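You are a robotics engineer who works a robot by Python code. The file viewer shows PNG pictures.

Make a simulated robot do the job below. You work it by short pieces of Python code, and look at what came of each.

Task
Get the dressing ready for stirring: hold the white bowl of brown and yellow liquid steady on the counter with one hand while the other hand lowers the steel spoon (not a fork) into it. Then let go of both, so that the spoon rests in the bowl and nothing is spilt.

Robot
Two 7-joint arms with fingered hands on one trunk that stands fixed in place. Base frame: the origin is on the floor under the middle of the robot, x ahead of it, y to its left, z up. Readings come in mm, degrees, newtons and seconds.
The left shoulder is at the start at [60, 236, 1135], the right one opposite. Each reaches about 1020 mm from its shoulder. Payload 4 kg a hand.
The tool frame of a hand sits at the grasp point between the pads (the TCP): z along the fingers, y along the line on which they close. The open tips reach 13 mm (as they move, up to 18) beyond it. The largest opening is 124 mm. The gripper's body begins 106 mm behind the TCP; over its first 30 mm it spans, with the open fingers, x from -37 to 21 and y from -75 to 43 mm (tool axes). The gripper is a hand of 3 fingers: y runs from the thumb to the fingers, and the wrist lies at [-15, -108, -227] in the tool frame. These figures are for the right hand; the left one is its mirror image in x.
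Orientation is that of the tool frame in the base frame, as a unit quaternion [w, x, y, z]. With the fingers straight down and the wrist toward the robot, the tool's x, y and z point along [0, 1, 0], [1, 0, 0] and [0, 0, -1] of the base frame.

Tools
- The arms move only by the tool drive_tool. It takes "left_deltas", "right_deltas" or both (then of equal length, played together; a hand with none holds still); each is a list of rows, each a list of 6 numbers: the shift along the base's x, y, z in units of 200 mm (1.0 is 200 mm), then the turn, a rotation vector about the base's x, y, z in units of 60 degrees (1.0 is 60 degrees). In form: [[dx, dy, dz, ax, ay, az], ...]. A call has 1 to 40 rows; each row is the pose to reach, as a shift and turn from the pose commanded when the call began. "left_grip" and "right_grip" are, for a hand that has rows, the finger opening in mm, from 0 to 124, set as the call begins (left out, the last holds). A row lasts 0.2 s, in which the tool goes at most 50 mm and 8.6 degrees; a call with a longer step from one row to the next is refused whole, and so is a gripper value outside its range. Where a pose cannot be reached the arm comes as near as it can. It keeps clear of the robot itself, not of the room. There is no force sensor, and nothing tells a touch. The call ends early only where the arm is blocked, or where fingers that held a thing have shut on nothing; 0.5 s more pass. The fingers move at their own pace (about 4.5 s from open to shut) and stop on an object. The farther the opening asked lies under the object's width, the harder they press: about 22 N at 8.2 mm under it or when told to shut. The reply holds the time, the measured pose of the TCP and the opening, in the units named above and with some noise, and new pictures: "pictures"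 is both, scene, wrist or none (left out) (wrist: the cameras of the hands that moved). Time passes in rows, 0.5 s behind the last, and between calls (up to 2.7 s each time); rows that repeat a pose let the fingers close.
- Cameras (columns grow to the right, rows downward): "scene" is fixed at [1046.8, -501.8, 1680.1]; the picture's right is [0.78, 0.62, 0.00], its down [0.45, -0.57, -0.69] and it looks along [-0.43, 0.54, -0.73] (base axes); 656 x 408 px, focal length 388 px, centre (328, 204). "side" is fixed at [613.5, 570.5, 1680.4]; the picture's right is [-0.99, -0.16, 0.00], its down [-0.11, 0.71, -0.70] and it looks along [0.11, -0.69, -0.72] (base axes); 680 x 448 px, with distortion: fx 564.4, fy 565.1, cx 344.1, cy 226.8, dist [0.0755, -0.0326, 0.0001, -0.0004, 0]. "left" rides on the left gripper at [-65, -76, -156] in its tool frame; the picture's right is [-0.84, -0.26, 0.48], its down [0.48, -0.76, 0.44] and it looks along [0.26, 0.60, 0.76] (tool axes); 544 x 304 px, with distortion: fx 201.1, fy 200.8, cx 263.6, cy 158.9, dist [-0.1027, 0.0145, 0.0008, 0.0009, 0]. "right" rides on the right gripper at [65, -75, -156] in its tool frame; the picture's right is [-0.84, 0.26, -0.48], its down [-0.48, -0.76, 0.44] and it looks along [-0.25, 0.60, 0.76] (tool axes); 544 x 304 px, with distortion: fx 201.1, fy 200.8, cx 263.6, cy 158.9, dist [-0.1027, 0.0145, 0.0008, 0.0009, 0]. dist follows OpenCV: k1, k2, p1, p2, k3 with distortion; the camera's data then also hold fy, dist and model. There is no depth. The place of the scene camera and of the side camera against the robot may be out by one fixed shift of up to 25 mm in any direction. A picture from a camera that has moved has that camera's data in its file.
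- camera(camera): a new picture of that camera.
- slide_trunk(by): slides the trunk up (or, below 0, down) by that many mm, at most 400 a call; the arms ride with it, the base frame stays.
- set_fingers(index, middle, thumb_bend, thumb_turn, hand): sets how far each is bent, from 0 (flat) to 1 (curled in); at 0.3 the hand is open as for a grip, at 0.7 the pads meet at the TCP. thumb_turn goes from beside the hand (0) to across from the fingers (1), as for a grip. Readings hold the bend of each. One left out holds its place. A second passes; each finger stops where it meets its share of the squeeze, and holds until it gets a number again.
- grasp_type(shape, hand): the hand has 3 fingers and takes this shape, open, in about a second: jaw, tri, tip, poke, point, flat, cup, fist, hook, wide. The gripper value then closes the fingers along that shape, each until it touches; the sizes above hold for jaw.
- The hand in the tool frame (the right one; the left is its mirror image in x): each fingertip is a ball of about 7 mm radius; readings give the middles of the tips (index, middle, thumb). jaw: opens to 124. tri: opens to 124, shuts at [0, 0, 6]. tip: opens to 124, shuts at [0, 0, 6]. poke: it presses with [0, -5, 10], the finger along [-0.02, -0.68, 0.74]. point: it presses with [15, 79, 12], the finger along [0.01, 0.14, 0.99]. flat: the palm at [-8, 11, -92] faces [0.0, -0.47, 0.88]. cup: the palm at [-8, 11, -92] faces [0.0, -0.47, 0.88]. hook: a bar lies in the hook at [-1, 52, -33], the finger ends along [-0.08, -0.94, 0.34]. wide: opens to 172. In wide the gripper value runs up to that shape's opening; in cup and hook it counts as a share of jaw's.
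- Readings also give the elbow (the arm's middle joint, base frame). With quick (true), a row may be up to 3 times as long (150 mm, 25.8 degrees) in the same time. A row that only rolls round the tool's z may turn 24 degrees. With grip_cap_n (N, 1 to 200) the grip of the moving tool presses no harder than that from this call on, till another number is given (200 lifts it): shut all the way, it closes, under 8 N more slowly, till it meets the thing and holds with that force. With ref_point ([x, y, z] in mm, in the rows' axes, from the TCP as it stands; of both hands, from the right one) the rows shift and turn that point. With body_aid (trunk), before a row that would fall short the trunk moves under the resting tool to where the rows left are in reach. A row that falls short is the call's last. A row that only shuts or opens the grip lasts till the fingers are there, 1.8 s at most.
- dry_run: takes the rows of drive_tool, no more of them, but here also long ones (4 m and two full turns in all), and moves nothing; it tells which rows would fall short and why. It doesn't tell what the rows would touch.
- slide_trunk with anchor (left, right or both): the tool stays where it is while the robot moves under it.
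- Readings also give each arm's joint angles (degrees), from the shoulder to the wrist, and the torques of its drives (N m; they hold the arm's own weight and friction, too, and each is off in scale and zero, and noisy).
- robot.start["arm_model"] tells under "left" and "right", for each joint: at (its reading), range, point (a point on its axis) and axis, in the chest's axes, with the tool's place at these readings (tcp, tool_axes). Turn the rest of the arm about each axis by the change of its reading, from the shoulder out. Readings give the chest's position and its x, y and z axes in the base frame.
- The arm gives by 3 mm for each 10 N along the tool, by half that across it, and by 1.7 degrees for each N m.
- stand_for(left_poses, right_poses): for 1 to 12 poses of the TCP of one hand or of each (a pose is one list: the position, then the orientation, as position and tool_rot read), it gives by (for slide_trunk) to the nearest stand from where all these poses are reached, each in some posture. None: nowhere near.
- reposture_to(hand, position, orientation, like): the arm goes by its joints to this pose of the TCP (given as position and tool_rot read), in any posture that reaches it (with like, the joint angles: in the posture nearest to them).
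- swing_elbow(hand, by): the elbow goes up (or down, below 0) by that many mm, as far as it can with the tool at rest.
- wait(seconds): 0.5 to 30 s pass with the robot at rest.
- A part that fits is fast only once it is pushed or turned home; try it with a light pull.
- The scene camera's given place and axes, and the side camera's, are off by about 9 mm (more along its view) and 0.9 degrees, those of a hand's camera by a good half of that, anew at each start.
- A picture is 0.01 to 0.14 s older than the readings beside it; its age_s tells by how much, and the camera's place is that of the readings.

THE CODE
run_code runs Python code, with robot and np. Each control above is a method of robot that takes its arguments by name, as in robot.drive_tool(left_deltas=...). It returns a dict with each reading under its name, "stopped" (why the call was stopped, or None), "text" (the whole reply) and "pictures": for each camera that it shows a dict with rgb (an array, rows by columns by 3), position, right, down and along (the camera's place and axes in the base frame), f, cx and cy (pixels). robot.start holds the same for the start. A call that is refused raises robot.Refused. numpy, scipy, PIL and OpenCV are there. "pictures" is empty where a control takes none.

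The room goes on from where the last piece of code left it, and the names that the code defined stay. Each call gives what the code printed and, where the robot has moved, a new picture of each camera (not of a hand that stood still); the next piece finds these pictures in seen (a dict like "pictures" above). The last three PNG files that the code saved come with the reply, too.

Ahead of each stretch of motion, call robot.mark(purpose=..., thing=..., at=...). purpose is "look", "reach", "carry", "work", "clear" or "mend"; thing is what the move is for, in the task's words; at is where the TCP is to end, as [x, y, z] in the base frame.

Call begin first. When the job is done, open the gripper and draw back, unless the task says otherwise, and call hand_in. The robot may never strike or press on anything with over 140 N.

Request:
begin()

```text
The code runs in /workdir/runs/start0.
t: 0.0
left_position: [527.9, 311.0, 1245.9]
left_tool_rot: [-0.001, 0.707, 0.707, -0.001]
left_width: 123.8
left_shape: jaw
left_bend: [0.3, 0.3, 0.3, 0.98]
left_fingertips: [[-8.1, 68.9, 5.3], [8.5, 68.7, 4.1], [0.1, -68.7, 1.9]]
left_joint angles: [3.2, -7.1, 7.3, 111.0, -27.2, 41.8, 12.5]
left_joint torques: [-3.07, -8.95, 3.08, -8.98, -0.08, -0.65, 0.02]
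left_elbow: [49.3, 365.9, 1511.5]
right_position: [527.2, -190.1, 1197.8]
right_tool_rot: [-0.001, 0.707, 0.707, -0.001]
right_width: 123.8
right_shape: jaw
right_bend: [0.3, 0.3, 0.3, 0.98]
right_fingertips: [[8.1, 69.2, 4.7], [-8.8, 69.2, 5.1], [-0.1, -69.2, 2.0]]
right_joint angles: [-19.3, -0.9, 0.3, 118.5, -45.9, 39.7, 43.2]
right_joint torques: [-2.99, -7.02, 4.14, -7.72, -0.35, -0.63, 0.11]
right_elbow: [92.2, -361.9, 1513.3]
trunk travel left (down, up): [-498.0, 92.0]
chest position: [0.7, 0.7, 1135.3]
chest axes: [[1.0, 0.0, -0.0011], [0.0, 1.0, -0.0002], [0.0011, 0.0002, 1.0]]
at 0 s; pictures: scene, right, left, side
```

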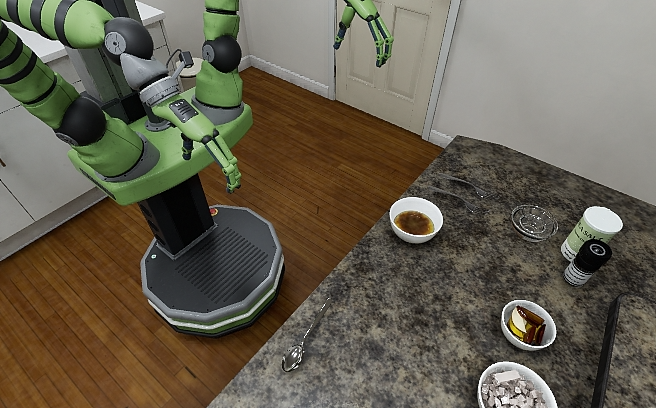

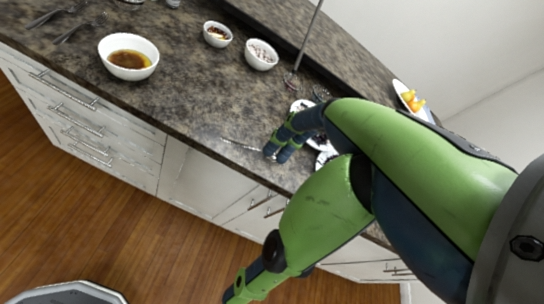

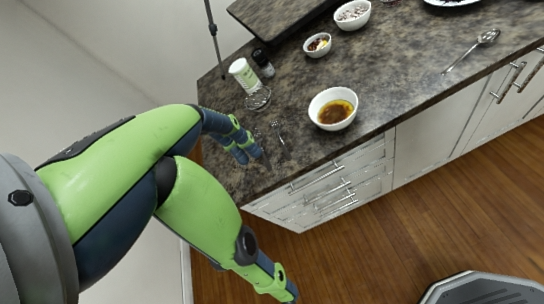

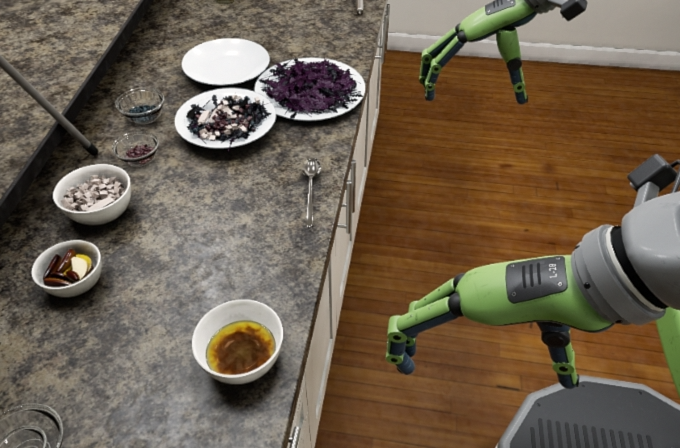

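```python
import numpy as np, cv2, pickle
from PIL import Image
S=robot.start
print(S.keys())
P0=S['pictures']
for k,p in P0.items():
    print(k,{a:(b if a!='rgb' else b.shape) for a,b in p.items()})
print(S['arm_model'])
def crop(p,box,s,name):
    im=Image.fromarray(p['rgb'] if isinstance(p,dict) else p).crop(box); im=im.resize((im.width*s,im.height*s),Image.BICUBIC); im.save(name)
crop(P0['scene'],(260,280,360,390),8,'a.png')
crop(P0['side'],(270,140,370,250),8,'b.png')
crop(P0['scene'],(370,160,510,260),7,'c.png')
```

```text
dict_keys(['stopped', 'text', 't', 'left_position', 'left_tool_rot', 'left_width', 'left_shape', 'left_bend', 'left_fingertips', 'left_joint angles', 'left_joint torques', 'left_elbow', 'right_position', 'right_tool_rot', 'right_width', 'right_shape', 'right_bend', 'right_fingertips', 'right_joint angles', 'right_joint torques', 'right_elbow', 'trunk travel left (down, up)', 'chest position', 'chest axes', 'pictures', 'arm_model'])
scene {'position': array([1046.8, -501.8, 1680.1]), 'right': array([0.7842, 0.6205, 0.    ]), 'down': array([ 0.452 , -0.5713, -0.6851]), 'along': array([-0.4251,  0.5372, -0.7285]), 'f': 387.9, 'cx': 328.0, 'cy': 204.0, 'age_s': 0.096, 'rgb': (408, 656, 3)}
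right {'position': array([ 452.2, -124. , 1351.5]), 'right': array([ 0.2583, -0.8375,  0.4817]), 'down': array([-0.7599, -0.4839, -0.434 ]), 'along': array([ 0.5965, -0.2539, -0.7614]), 'f': 201.1, 'cx': 263.6, 'cy': 158.9, 'fy': 200.8, 'dist': array([-0.1027,  0.0145,  0.0008,  0.0009,  0.    ]), 'model': 'radial', 'age_s': 0.089, 'rgb': (304, 544, 3)}
left {'position': array([ 452.1,  244.4, 1401.1]), 'right': array([-0.2564, -0.8375, -0.4826]), 'down': array([-0.7601,  0.483 , -0.4346]), 'along': array([ 0.597 ,  0.2554, -0.7604]), 'f': 201.1, 'cx': 263.6, 'cy': 158.9, 'fy': 200.8, 'dist': array([-0.1027,  0.0145,  0.0008,  0.0009,  0.    ]), 'model': 'radial', 'age_s': 0.091, 'rgb': (304, 544, 3)}
side {'position': array([ 613.5,  570.5, 1680.4]), 'right': array([-0.9875, -0.1579,  0.    ]), 'down': array([-0.1134,  0.7091, -0.6959]), 'along': array([ 0.1099, -0.6872, -0.7181]), 'f': 564.4, 'cx': 344.1, 'cy': 226.8, 'fy': 565.1, 'dist': array([ 0.0755, -0.0326,  0.0001, -0.0004,  0.    ]), 'model': 'radial', 'age_s': 0.105, 'rgb': (448, 680, 3)}
{'left': {'at': [3.19, -7.07, 7.33, 110.97, -27.17, 41.78, 12.49], 'range': [[-129.0, 129.0], [-84.0, 118.0], [-147.0, 147.0], [2.0, 147.0], [-164.0, 164.0], [-115.0, 115.0], [-172.0, 172.0]], 'point': [[59.0, 176.4, -161.3], [58.8, 235.4, 0.4], [44.0, 275.2, 111.9], [48.4, 367.0, 377.5], [172.9, 361.8, 389.6], [417.5, 325.4, 338.3], [459.7, 325.4, 282.4]], 'axis': [[-0.001, 0.3427, 0.9394], [-0.0553, 0.938, -0.3423], [0.1238, -0.3337, -0.9345], [0.0717, 0.9423, -0.327], [-0.9685, 0.1441, 0.2031], [0.1727, 0.9763, 0.1305], [-0.6026, -0.0001, 0.798]], 'slides': [False, False, False, False, False, False, False], 'tcp': [525.3, 310.3, 111.7], 'tool_axes': [[0.0001, 1.0, 0.0002], [1.0, -0.0001, 0.001], [0.001, 0.0002, -1.0]]}, 'right':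 {'at': [-19.27, -0.88, 0.3, 118.5, -45.89, 39.73, 43.16], 'range': [[-129.0, 129.0], [-84.0, 118.0], [-147.0, 147.0], [2.0, 147.0], [-164.0, 164.0], [-115.0, 115.0], [-172.0, 172.0]], 'point': [[59.0, -176.7, -161.3], [58.8, -235.8, 0.3], [56.9, -277.3, 112.1], [89.6, -361.9, 378.1], [206.0, -316.0, 373.4], [417.0, -205.5, 289.4], [459.1, -205.4, 233.5]], 'axis': [[0.001, 0.3431, -0.9393], [-0.3304, 0.8867, 0.3235], [-0.0155, -0.3478, 0.9375], [-0.3354, 0.885, 0.3228], [0.8352, 0.4379, -0.3327], [-0.5464, 0.7295, -0.4115], [0.6024, 0.0009, -0.7982]], 'slides': [False, False, False, False, False, False, False], 'tcp': [524.7, -190.1, 62.7], 'tool_axes': [[-0.0005, 1.0, 0.0007], [1.0, 0.0005, 0.0007], [0.0007, 0.0007, -1.0]]}}
at 0 s; pictures: a.png, b.png, c.png
```

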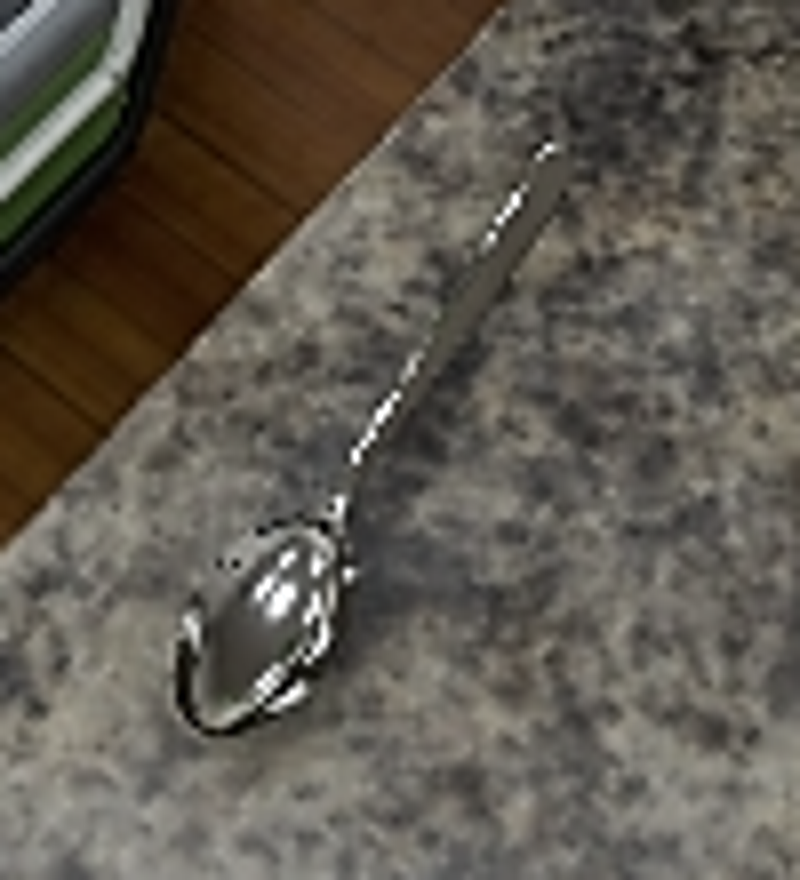

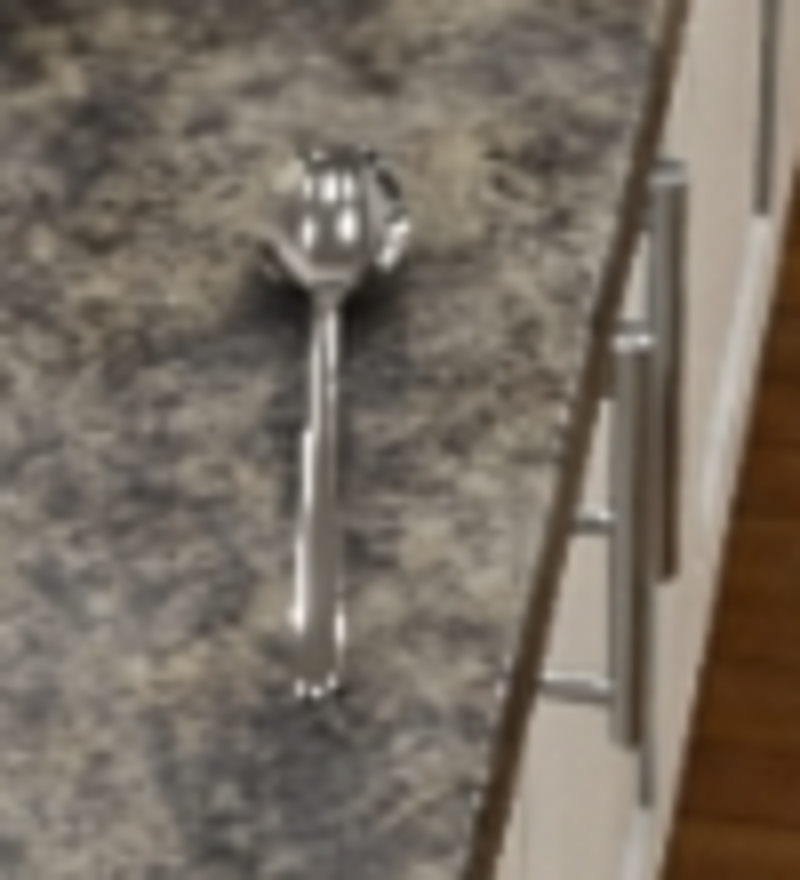

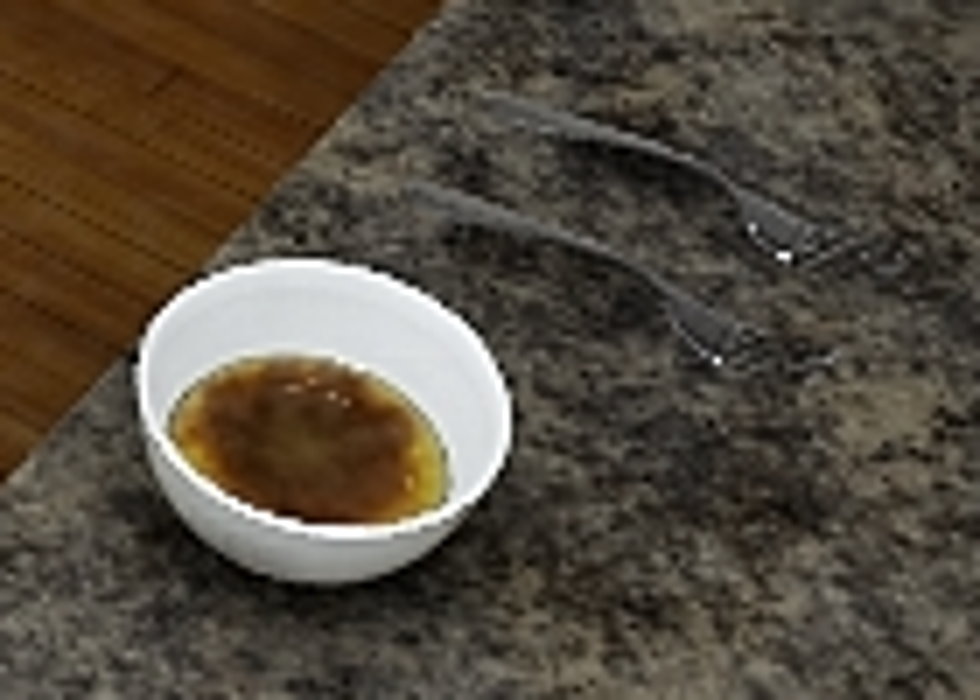

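```python
def K(p): return np.array([[p['f'],0,p['cx']],[0,p.get('fy',p['f']),p['cy']],[0,0,1.]])
def D(p): return np.array(p.get('dist',np.zeros(5)),float)
def Rc(p): return np.array([p['right'],p['down'],p['along']],float)
def ray(p,uv):
    n=cv2.undistortPointsIter(np.array([[uv]],float),K(p),D(p),None,None,(3,100,1e-9))[0,0]
    d=Rc(p).T@np.array([n[0],n[1],1]); return np.array(p['position'],float),d/np.linalg.norm(d)
def proj(p,X):
    X=np.atleast_2d(X).astype(float); c=(X-p['position'])@Rc(p).T
    return cv2.projectPoints(c,np.zeros(3),np.zeros(3),K(p),D(p))[0][:,0]
def tri(obs):
    A=np.zeros((3,3));b=np.zeros(3);rs=[]
    for p,uv in obs:
        o,d=ray(p,uv);M=np.eye(3)-np.outer(d,d);A+=M;b+=M@o;rs.append((o,M))
    X=np.linalg.solve(A,b);return X,[round(float(np.linalg.norm(M@(X-o))),1) for o,M in rs]
def onz(p,uv,z):
    o,d=ray(p,uv);return o+d*(z-o[2])/d[2]
crop(P0['side'],(170,280,310,400),7,'a.png')
crop(P0['left'],(290,10,520,150),5,'b.png')
crop(P0['right'],(80,10,310,180),5,'c.png')
```

```text
at 0 s; pictures: a.png, b.png, c.png
```

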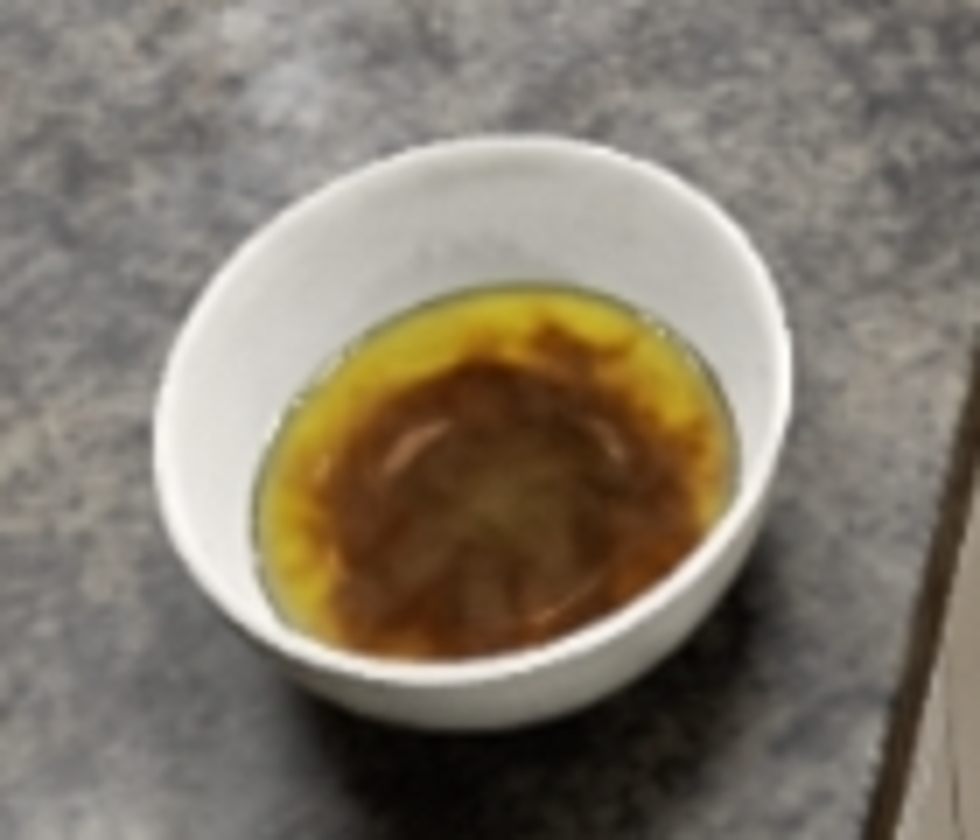

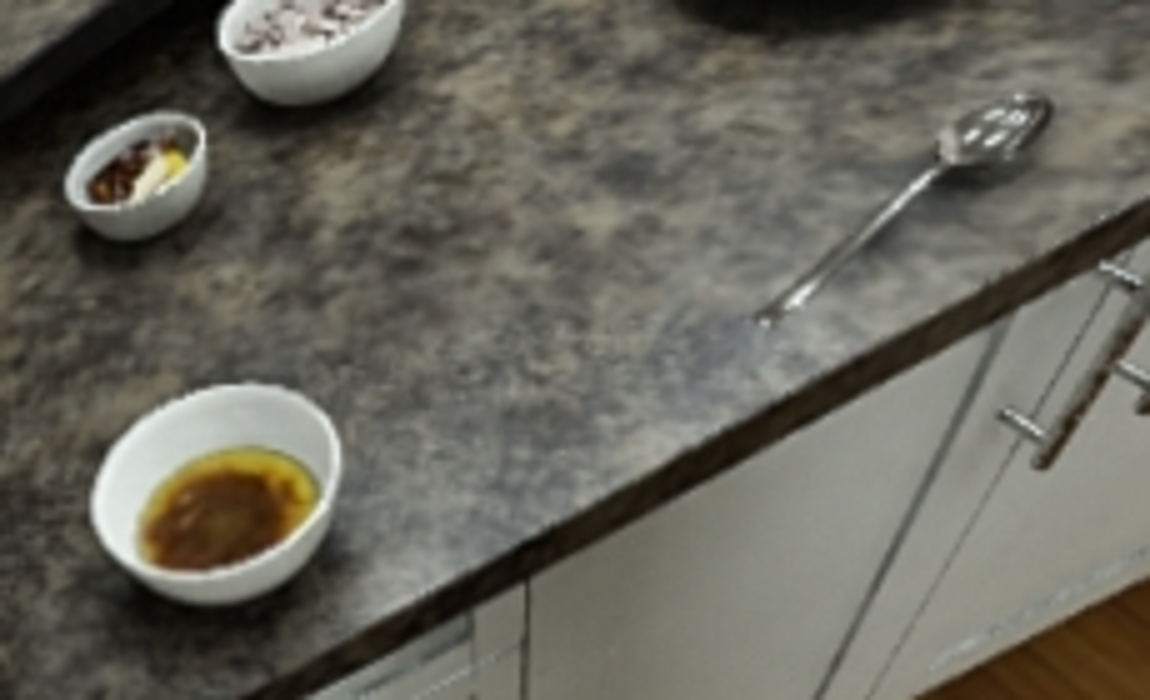

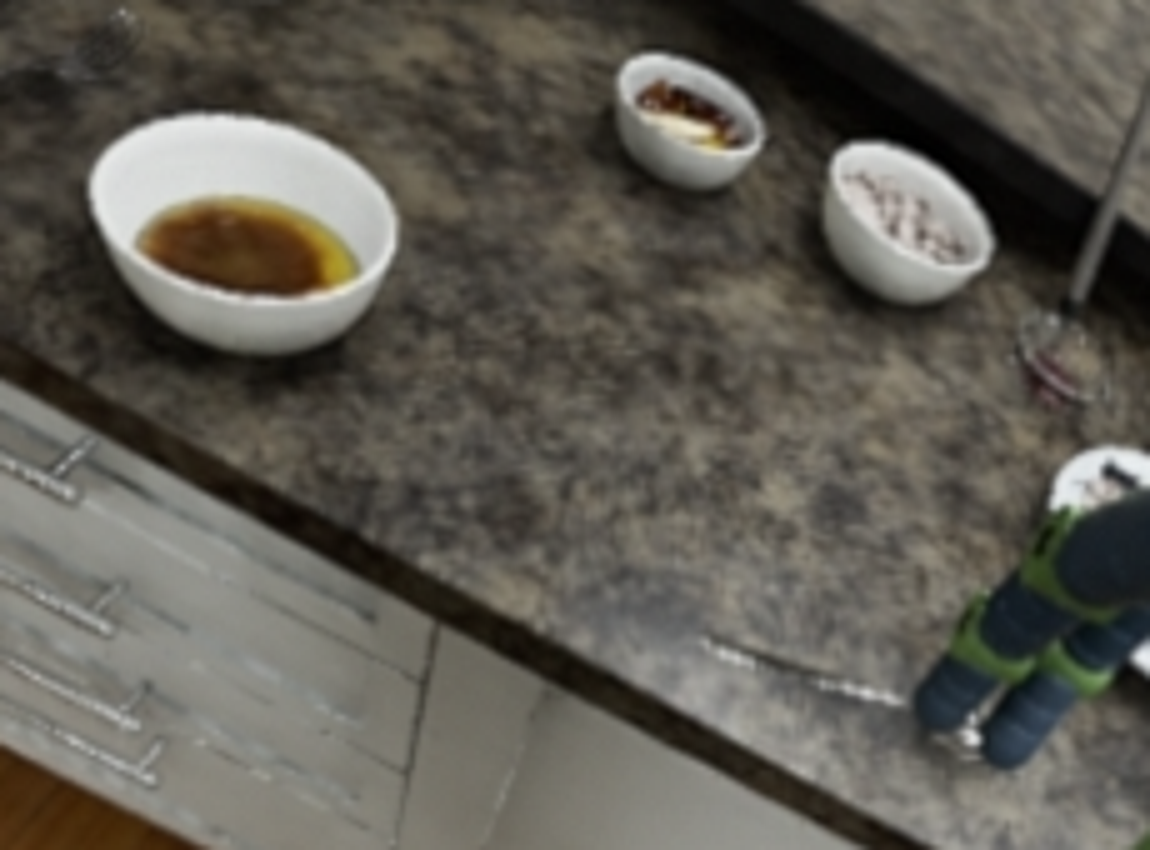

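```python
from scipy.optimize import least_squares
from scipy.spatial.transform import Rotation as Rot
np.set_printoptions(precision=2,suppress=True,linewidth=160)
obs={'end':{'scene':(329.6,298.1),'side':(309.5,227.3),'left':(441.4,75),'right':(220,138.4)},
'neck':{'scene':(302.5,345),'side':(311,176.3),'left':(479,42.6)},
'tip':{'scene':(285.4,371.9),'side':(312.3,158.5),'left':(499.6,29.6)}}
for k,o in obs.items():
    print(k,tri([(P0[c],u) for c,u in o.items()]), tri([(P0[c],o[c]) for c in ('scene','side')]))
print(tri([(P0[c],obs['end'][c]) for c in ('left','right')]))
rim={'scene':np.array([(137,375),(160,310),(220,270),(300,257),(400,278),(480,335),(513,410),(490,485),(430,528),(350,540),(260,520),(180,465)])/7+(370,160),
'side':np.array([(153,440),(185,330),(270,220),(380,157),(510,132),(640,158),(740,232),(792,360),(770,490),(690,595),(570,662),(440,688),(310,665),(200,580)])/7+(170,280),
'left':np.array([(90,505),(115,440),(175,397),(245,381),(310,398),(342,455),(325,515),(265,568),(185,583),(120,560)])/5+(290,10),
'right':np.array([(89,190),(125,135),(210,112),(300,130),(370,175),(399,230),(375,282),(290,306),(200,296),(125,250)])/5+(80,10)}
def rimres(x,cams,P=P0):
    r=[]
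    for c in cams:
        for uv in rim[c]:
            X=onz(P[c],uv,x[2]); r.append(np.hypot(*(X[:2]-x[:2]))-x[3])
    return r
for cams in (['scene','side'],['left','right'],list(rim)):
    s=least_squares(rimres,[750,120,980,70],args=(cams,));print(cams,s.x,np.std(s.fun))
```

```text
end (array([ 786.55, -144.19,  908.87]), [14.6, 12.0, 9.2, 8.7]) (array([ 787.66, -155.63,  914.1 ]), [8.5, 8.5])
neck (array([ 811.69, -274.74,  922.29]), [7.7, 9.5, 10.8]) (array([ 812.35, -278.98,  931.24]), [5.0, 5.0])
tip (array([ 819.32, -335.46,  920.06]), [6.6, 9.8, 9.0]) (array([ 821.  , -337.56,  929.43]), [5.5, 5.5])
(array([ 787.87, -135.6 ,  905.4 ]), [0.1, 0.1])
['scene', 'side'] [833.99 131.25 967.22  66.73] 6.074893628456791
['left', 'right'] [830.21 156.18 972.97  67.71] 1.1098754730274492
['scene', 'side', 'left', 'right'] [833.62 142.2  970.43  67.77] 10.206359743676364
at 0 s; pictures: none, as the robot has not moved
```

```python
from PIL import ImageDraw
def Rq(q): return Rot.from_quat([q[1],q[2],q[3],q[0]]).as_matrix()
def tips(r,h): return np.array(r[h+'_position'])+np.array(r[h+'_fingertips'])@Rq(r[h+'_tool_rot']).T
def mcrop(p,box,s,pts=None,lines=None):
    im=Image.fromarray(p['rgb']).crop(box); im=im.resize((im.width*s,im.height*s),Image.BICUBIC)
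    d=ImageDraw.Draw(im)
    if pts is not None:
        for u in (proj(p,pts)-box[:2])*s: d.ellipse([u[0]-3,u[1]-3,u[0]+3,u[1]+3],outline='red')
    for L in (lines or []):
        d.line([tuple(u) for u in (proj(p,L)-box[:2])*s],fill='cyan')
    return im
def sheet(ims,name,cols=2):
    w=max(i.width for i in ims);h=max(i.height for i in ims)
    o=Image.new('RGB',(w*cols,h*((len(ims)+cols-1)//cols)))
    for k,i in enumerate(ims): o.paste(i,(w*(k%cols),h*(k//cols)))
    o.save(name)
T=np.vstack([tips(S,'left'),tips(S,'right')])
for c in P0: print(c,proj(P0[c],T))
sheet([mcrop(P0['scene'],(320,5,400,85),8,T),mcrop(P0['scene'],(170,125,250,205),8,T)],'a.png')
sheet([mcrop(P0['side'],(400,55,460,115),8,T),mcrop(P0['side'],(490,55,550,115),8,T),mcrop(P0['side'],(375,325,435,385),8,T),mcrop(P0['side'],(535,340,595,400),8,T)],'b.png')
sheet([mcrop(P0['left'],(205,105,285,185),8,T[:3]),mcrop(P0['right'],(245,100,325,180),8,T[3:])],'c.png')
```

```text
scene [[388.17  55.28]
 [391.79  52.31]
 [344.85  37.35]
 [244.4  175.64]
 [237.63 180.72]
 [192.86 147.35]]
right [[ -45595.94  -32707.31]
 [ -85857.84  -61297.15]
 [5271020.41 2150802.06]
 [    272.15     147.42]
 [    284.38     155.07]
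 [    238.82     290.42]]
left [[   255.92    148.23]
 [   243.25    155.15]
 [   288.36    288.71]
 [  1486.08   -491.33]
 [  1882.09   -703.7 ]
 [245631.41 -66323.01]]
side [[411.02 361.76]
 [409.94 378.14]
 [577.79 392.79]
 [433.07 100.49]
 [433.62  94.58]
 [526.9  103.28]]
at 0 s; pictures: a.png, b.png, c.png
```

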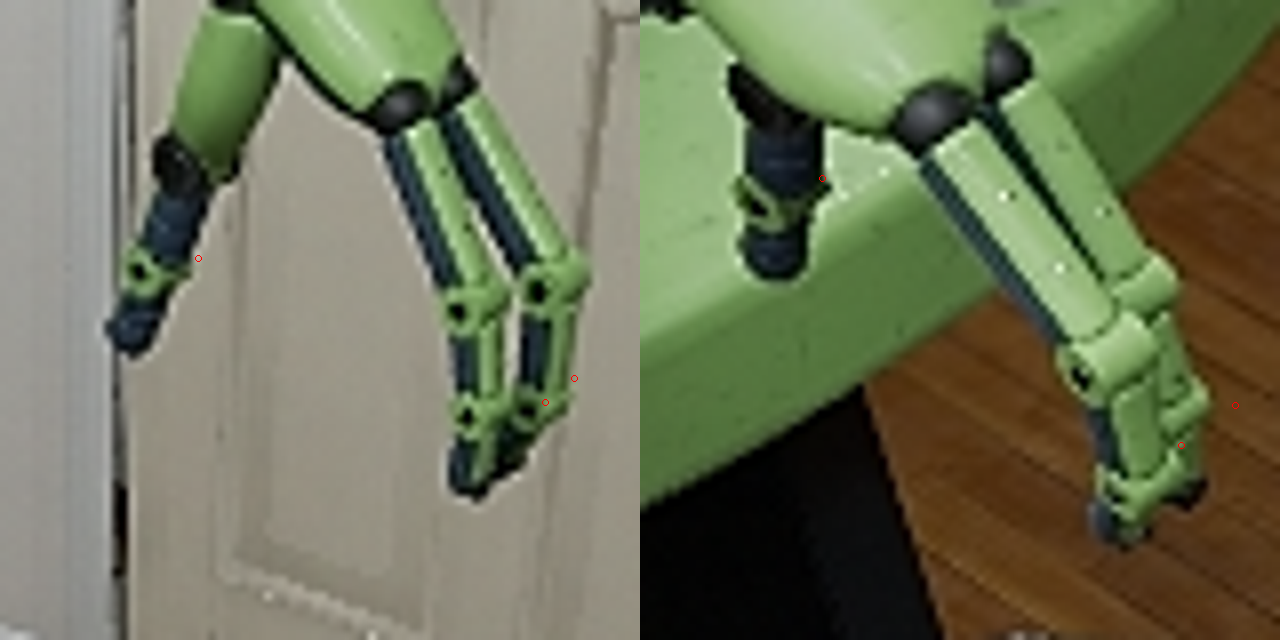

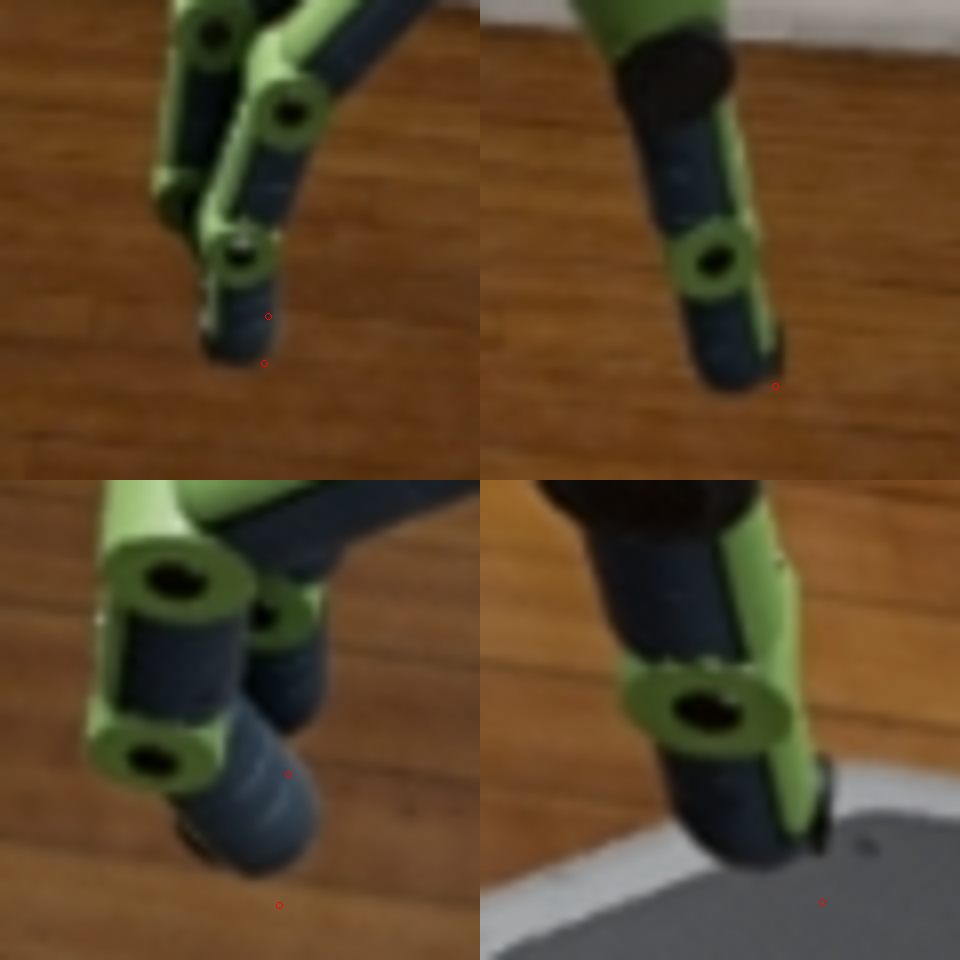

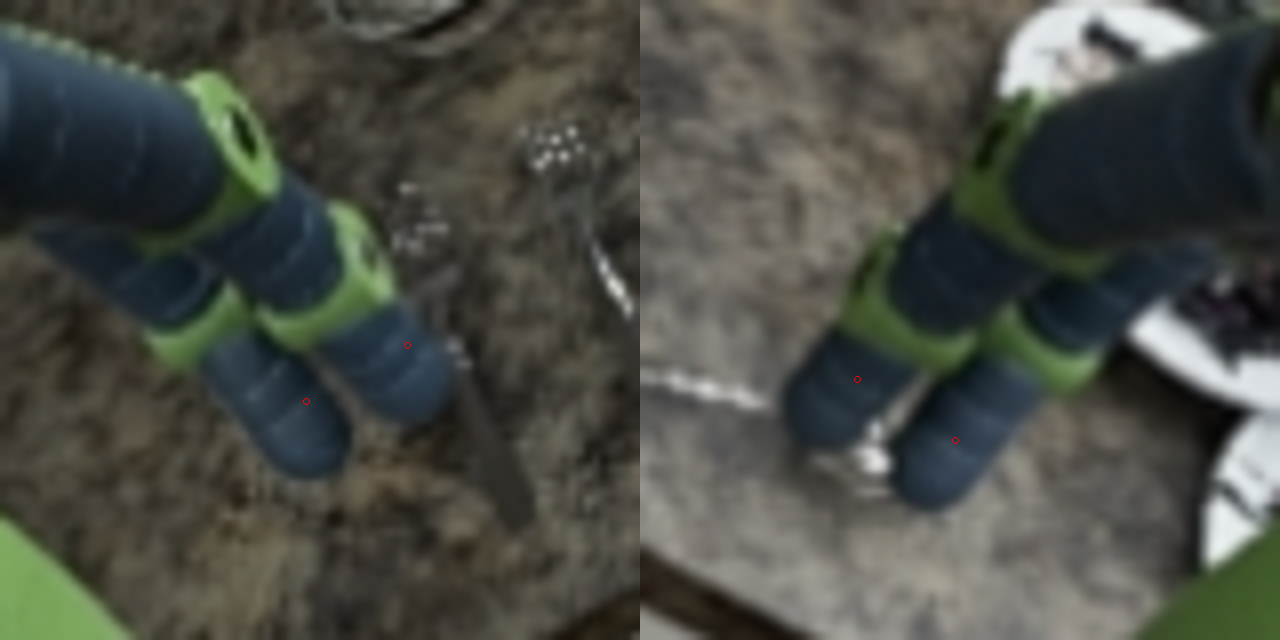

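```python
tipobs={'scene':[(0,(320+470/8,5+476/8)),(1,(320+503/8,5+452/8)),(2,(320+130/8,5+333/8)),(3,(170+(1183-640)/8,125+484/8)),(4,(170+(1120-640)/8,125+520/8)),(5,(170+(775-640)/8,125+250/8))],
'side':[(0,(375+275/8,325+(685-480)/8)),(1,(375+258/8,325+(818-480)/8)),(2,(535+(752-480)/8,340+(805-480)/8)),(3,(400+240/8,55+332/8)),(5,(490+(732-480)/8,55+355/8))],
'left':[(0,(205+405/8,105+380/8)),(1,(205+303/8,105+432/8))],
'right':[(3,(245+(830-640)/8,100+405/8)),(4,(245+(935-640)/8,100+465/8))]}
def adj(p,x):
    q=dict(p);R=Rc(p);R2=Rot.from_rotvec(np.radians(x[3:6])).as_matrix()@R
    q['position']=np.array(p['position'])+R.T@x[:3];q['right'],q['down'],q['along']=R2;return q
cams=['scene','side','left','right']
matches=[]
def res(x):
    P={c:adj(P0[c],x[6*i:6*i+6]) for i,c in enumerate(cams)}
    sh=x[24:27];zc=x[27];r=[]
    for i,c in enumerate(cams):
        d=Rc(P0[c]).T@x[6*i:6*i+3]
        if i<2: r+=list((d-sh)/7)+list(x[6*i+3:6*i+6]/.6)
        else: r+=list(d/3.5)+list(x[6*i+3:6*i+6]/.35)
        for j,uv in tipobs[c]: r+=list((proj(P[c],T[j])[0]-uv)/1.0)
    r+=list(sh/12)
    r+=list(np.array(rimres(x[28:32],cams,P))/2)
    for k,o in obs.items():
        X,_=tri([(P[c],u) for c,u in o.items()])
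        for c,u in o.items(): r+=list((proj(P[c],X)[0]-u)/1.)
    for a,ua,b,ub in matches:
        r+=list((onzv(P[a],ua,zc)-onzv(P[b],ub,zc))[:,:2].ravel()/2.)
    return np.array(r)
def onzv(p,uv,z):
    n=cv2.undistortPointsIter(np.array(uv,float).reshape(-1,1,2),K(p),D(p),None,None,(3,50,1e-9))[:,0]
    d=np.c_[n,np.ones(len(n))]@Rc(p);o=np.array(p['position']);return o+d*((z-o[2])/d[:,2])[:,None]
x=np.r_[np.zeros(27),905,830,150,970,67]
s=least_squares(res,x);x=s.x;print(x[:24].reshape(4,6),x[24:],s.cost)
P={c:adj(P0[c],x[6*i:6*i+6]) for i,c in enumerate(cams)}
def rect(p,z,xr=(700,1250),yr=(-450,500),st=1.):
    xs=np.arange(xr[1],xr[0],-st);ys=np.arange(yr[1],yr[0],-st)
    Y,X=np.meshgrid(ys,xs);W=np.stack([X,Y,np.full_like(X,z)],-1).reshape(-1,3)
    c=(W-p['position'])@Rc(p).T;n=c[:,:2]/c[:,2:];r2=(n**2).sum(1);k=D(p)
    f=1+k[0]*r2+k[1]*r2**2
    u=n[:,0]*f+2*k[2]*n[:,0]*n[:,1]+k[3]*(r2+2*n[:,0]**2);v=n[:,1]*f+k[2]*(r2+2*n[:,1]**2)+2*k[3]*n[:,0]*n[:,1]
    u=u*p['f']+p['cx']-.5;v=v*p.get('fy',p['f'])+p['cy']-.5;u[c[:,2]<=0]=-100
    return cv2.remap(p['rgb'],u.reshape(X.shape).astype('f4'),v.reshape(X.shape).astype('f4'),cv2.INTER_CUBIC)
RI={c:rect(P[c],905) for c in cams}
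sheet([Image.fromarray(RI[c]) for c in cams],'a.png')
for k,o in obs.items(): print(k,tri([(P[c],u) for c,u in o.items()]))
```

```text
[[  8.9  -13.39 -14.4   -0.21  -0.57  -0.19]
 [ -4.92  -0.24 -15.31   0.64  -0.53   0.08]
 [ -0.1   -4.18   0.72  -0.1   -0.12   0.16]
 [  2.55  -3.47   1.83   0.03  -0.17   0.1 ]] [    4.38     7.08    13.17 -3815.08   834.67   152.99   974.41    67.24] 14.884570209369889
end (array([ 786.67, -136.1 ,  914.75]), [2.7, 1.3, 2.4, 1.7])
neck (array([ 809.93, -261.32,  928.3 ]), [0.5, 1.4, 1.1])
tip (array([ 817.44, -322.53,  925.18]), [0.9, 0.8, 1.6])
at 0 s; pictures: a.png
```

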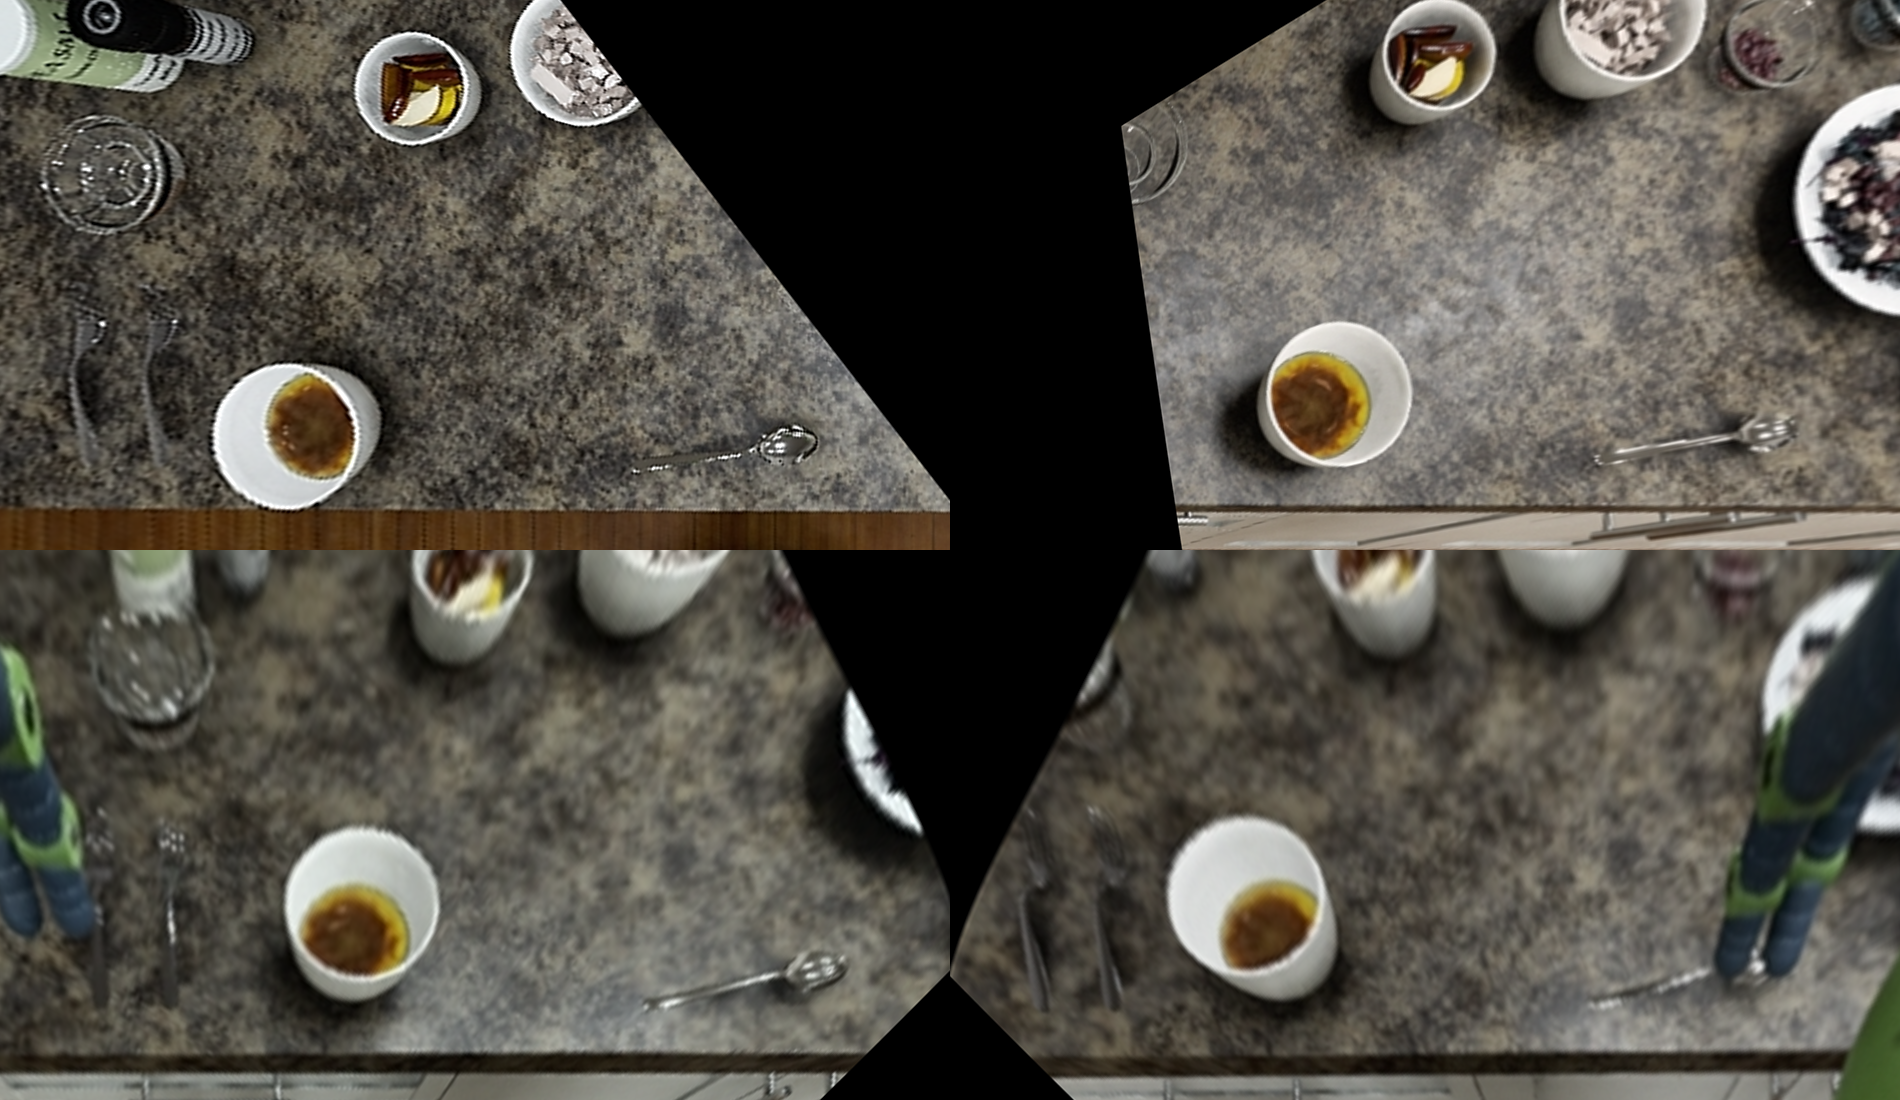

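```python
def prep(im,s1=2,s2=12):
    g=cv2.cvtColor(im,cv2.COLOR_RGB2GRAY).astype('f4');return cv2.GaussianBlur(g,(0,0),s1)-cv2.GaussianBlur(g,(0,0),s2)
def free(X,Y):
    if np.hypot(X-850,Y-160)<140: return False
    if Y>280: return False
    if X<870 and Y<-100: return False
    return True
def match(pa,pb,z,xr=(700,1250),yr=(-450,500),h=28,m=14,step=40,th=.7,ok=free,s1=2):
    A0=rect(pa,z,xr,yr);B0=rect(pb,z,xr,yr);A=prep(A0,s1);B=prep(B0,s1);ua=[];ub=[]
    for i in range(h+m,A.shape[0]-h-m,step):
        for j in range(h+m,A.shape[1]-h-m,step):
            X,Y=xr[1]-i,yr[1]-j
            if X<780 or X>1110 or not ok(X,Y): continue
            if (A0[i-h:i+h,j-h:j+h].sum(2)==0).mean()>.01 or (B0[i-h:i+h,j-h:j+h].sum(2)==0).mean()>.01: continue
            r=cv2.matchTemplate(B[i-h-m:i+h+m,j-h-m:j+h+m],A[i-h:i+h,j-h:j+h],cv2.TM_CCOEFF_NORMED)
            a,b=np.unravel_index(r.argmax(),r.shape)
            if r.max()<th or min(a,b)==0 or max(a,b)==2*m: continue
            da=a-m+.5*(r[a-1,b]-r[a+1,b])/(r[a-1,b]-2*r[a,b]+r[a+1,b]);db=b-m+.5*(r[a,b-1]-r[a,b+1])/(r[a,b-1]-2*r[a,b]+r[a,b+1])
            ua.append(proj(pa,[X,Y,z])[0]);ub.append(proj(pb,[X-da,Y-db,z])[0])
    return np.array(ua),np.array(ub)
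import itertools
x[27]=912
for it in range(2):
    matches=[]
    for a,b in itertools.combinations(cams,2):
        ua,ub=match(P[a],P[b],x[27]);print(a,b,len(ua))
        if len(ua): matches.append((a,ua,b,ub))
    s=least_squares(res,x,loss='soft_l1');x=s.x;print(x[:24].reshape(4,6),x[24:],s.cost,len(s.fun))
    P={c:adj(P0[c],x[6*i:6*i+6]) for i,c in enumerate(cams)}
print(np.sqrt(np.diag(np.linalg.inv(s.jac.T@s.jac)))[24:])
for k,o in obs.items(): print(k,tri([(P[c],u) for c,u in o.items()]))
CAL={c:x[6*i:6*i+6].copy() for i,c in enumerate(cams)}
```

```text
scene side 50
scene left 62
scene right 58
side left 68
side right 56
left right 72
[[ 15.91 -17.47 -18.36   0.07  -0.19  -0.07]
 [ -4.23  -0.98 -15.75   0.69  -0.46  -0.02]
 [  0.93  -3.86  -1.95  -0.18   0.11   0.14]
 [  3.56  -4.4    2.96   0.28   0.04  -0.24]] [  5.86   9.13  14.85 912.37 835.77 152.84 974.58  67.29] 21.937992879077104 855
scene side 51
scene left 63
scene right 59
side left 68
side right 56
left right 71
[[ 15.93 -17.45 -18.33   0.07  -0.19  -0.07]
 [ -4.22  -0.96 -15.73   0.69  -0.46  -0.02]
 [  0.95  -3.86  -2.02  -0.17   0.11   0.14]
 [  3.57  -4.37   2.99   0.27   0.05  -0.25]] [  5.85   9.14  14.82 912.41 835.76 152.85 974.61  67.29] 21.359532231684007 859
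[6.05 4.97 7.1  1.24 1.3  0.83 1.16 0.37]
end (array([ 787.6 , -136.48,  913.74]), [1.7, 1.1, 1.8, 1.8])
neck (array([ 811.33, -262.04,  927.48]), [1.8, 1.8, 0.4])
tip (array([ 818.97, -323.5 ,  924.1 ]), [2.3, 0.3, 2.5])
at 0 s; pictures: none, as the robot has not moved
```

```python
ZC=912.4;B=np.array([835.8,152.8]);ZR=974.6
def planeview(p,o,ex,ey,xr,yr,s=4,grid=20):
    xs=np.arange(xr[0],xr[1],1/s);ys=np.arange(yr[0],yr[1],1/s);X,Y=np.meshgrid(xs,ys)
    W=np.array(o)+X[...,None]*np.array(ex)+Y[...,None]*np.array(ey);W=W.reshape(-1,3)
    c=(W-p['position'])@Rc(p).T;n=c[:,:2]/c[:,2:];r2=(n**2).sum(1);k=D(p);f=1+k[0]*r2+k[1]*r2**2
    u=n[:,0]*f+2*k[2]*n[:,0]*n[:,1]+k[3]*(r2+2*n[:,0]**2);v=n[:,1]*f+k[2]*(r2+2*n[:,1]**2)+2*k[3]*n[:,0]*n[:,1]
    u=u*p['f']+p['cx']-.5;v=v*p.get('fy',p['f'])+p['cy']-.5
    im=Image.fromarray(cv2.remap(p['rgb'],u.reshape(X.shape).astype('f4'),v.reshape(X.shape).astype('f4'),cv2.INTER_CUBIC))
    d=ImageDraw.Draw(im)
    if grid:
      for a in range(int(np.ceil(xr[0]/grid))*grid,xr[1],grid):
        d.text(((a-xr[0])*s,0),str(a),fill='yellow')
        for b in range(int(np.ceil(yr[0]/grid))*grid,yr[1],grid):
            u,v=(a-xr[0])*s,(b-yr[0])*s;d.ellipse([u-1,v-1,u+1,v+1],fill='red');d.text((0,v),str(b),fill='yellow')
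    return im
Rr=Rq(S['right_tool_rot']);Rl=Rq(S['left_tool_rot'])
sheet([planeview(P['side'],np.array(S['right_position'])+8*Rr[:,0],Rr[:,1],Rr[:,2],(-120,100),(-160,30)),planeview(P['scene'],np.array(S['left_position'])-8*Rl[:,0],Rl[:,1],Rl[:,2],(-120,100),(-160,30))],'a.png')
rim0=rim
liq={'scene':np.array([(168,428),(200,378),(280,352),(360,368),(425,415),(450,480)])/7+(370,160),
'side':np.array([(252,520),(280,430),(350,350),(440,298),(540,283),(640,312),(710,380),(740,470),(262,590)])/7+(170,280),
'left':np.array([(138,530),(160,485),(205,455),(250,447),(295,460),(320,490)])/5+(290,10),
'right':np.array([(137,238),(170,207),(230,195),(290,207),(335,235),(360,268)])/5+(80,10)}
rim=liq;s=least_squares(rimres,[835,150,950,50],args=(cams,P));print(s.x,np.std(s.fun));rim=rim0
def circ(r,z,c=None):
    c=B if c is None else c
    t=np.linspace(0,2*np.pi,90);return np.c_[c[0]+r*np.cos(t),c[1]+r*np.sin(t),np.full(90,z)]
prof=[(67,974.6),(63,960),(57,945),(48,930),(35,917)]
L=[circ(*a) for a in prof]
sheet([mcrop(P['scene'],(380,185,455,255),9,None,L),mcrop(P['side'],(183,290,293,395),6,None,L),mcrop(P['left'],(297,75,372,145),9,None,L),mcrop(P['right'],(90,22,165,92),9,None,L)],'b.png')
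```

```text
[835.65 152.86 937.68  51.89] 0.5240646508411864
at 0 s; pictures: a.png, b.png
```

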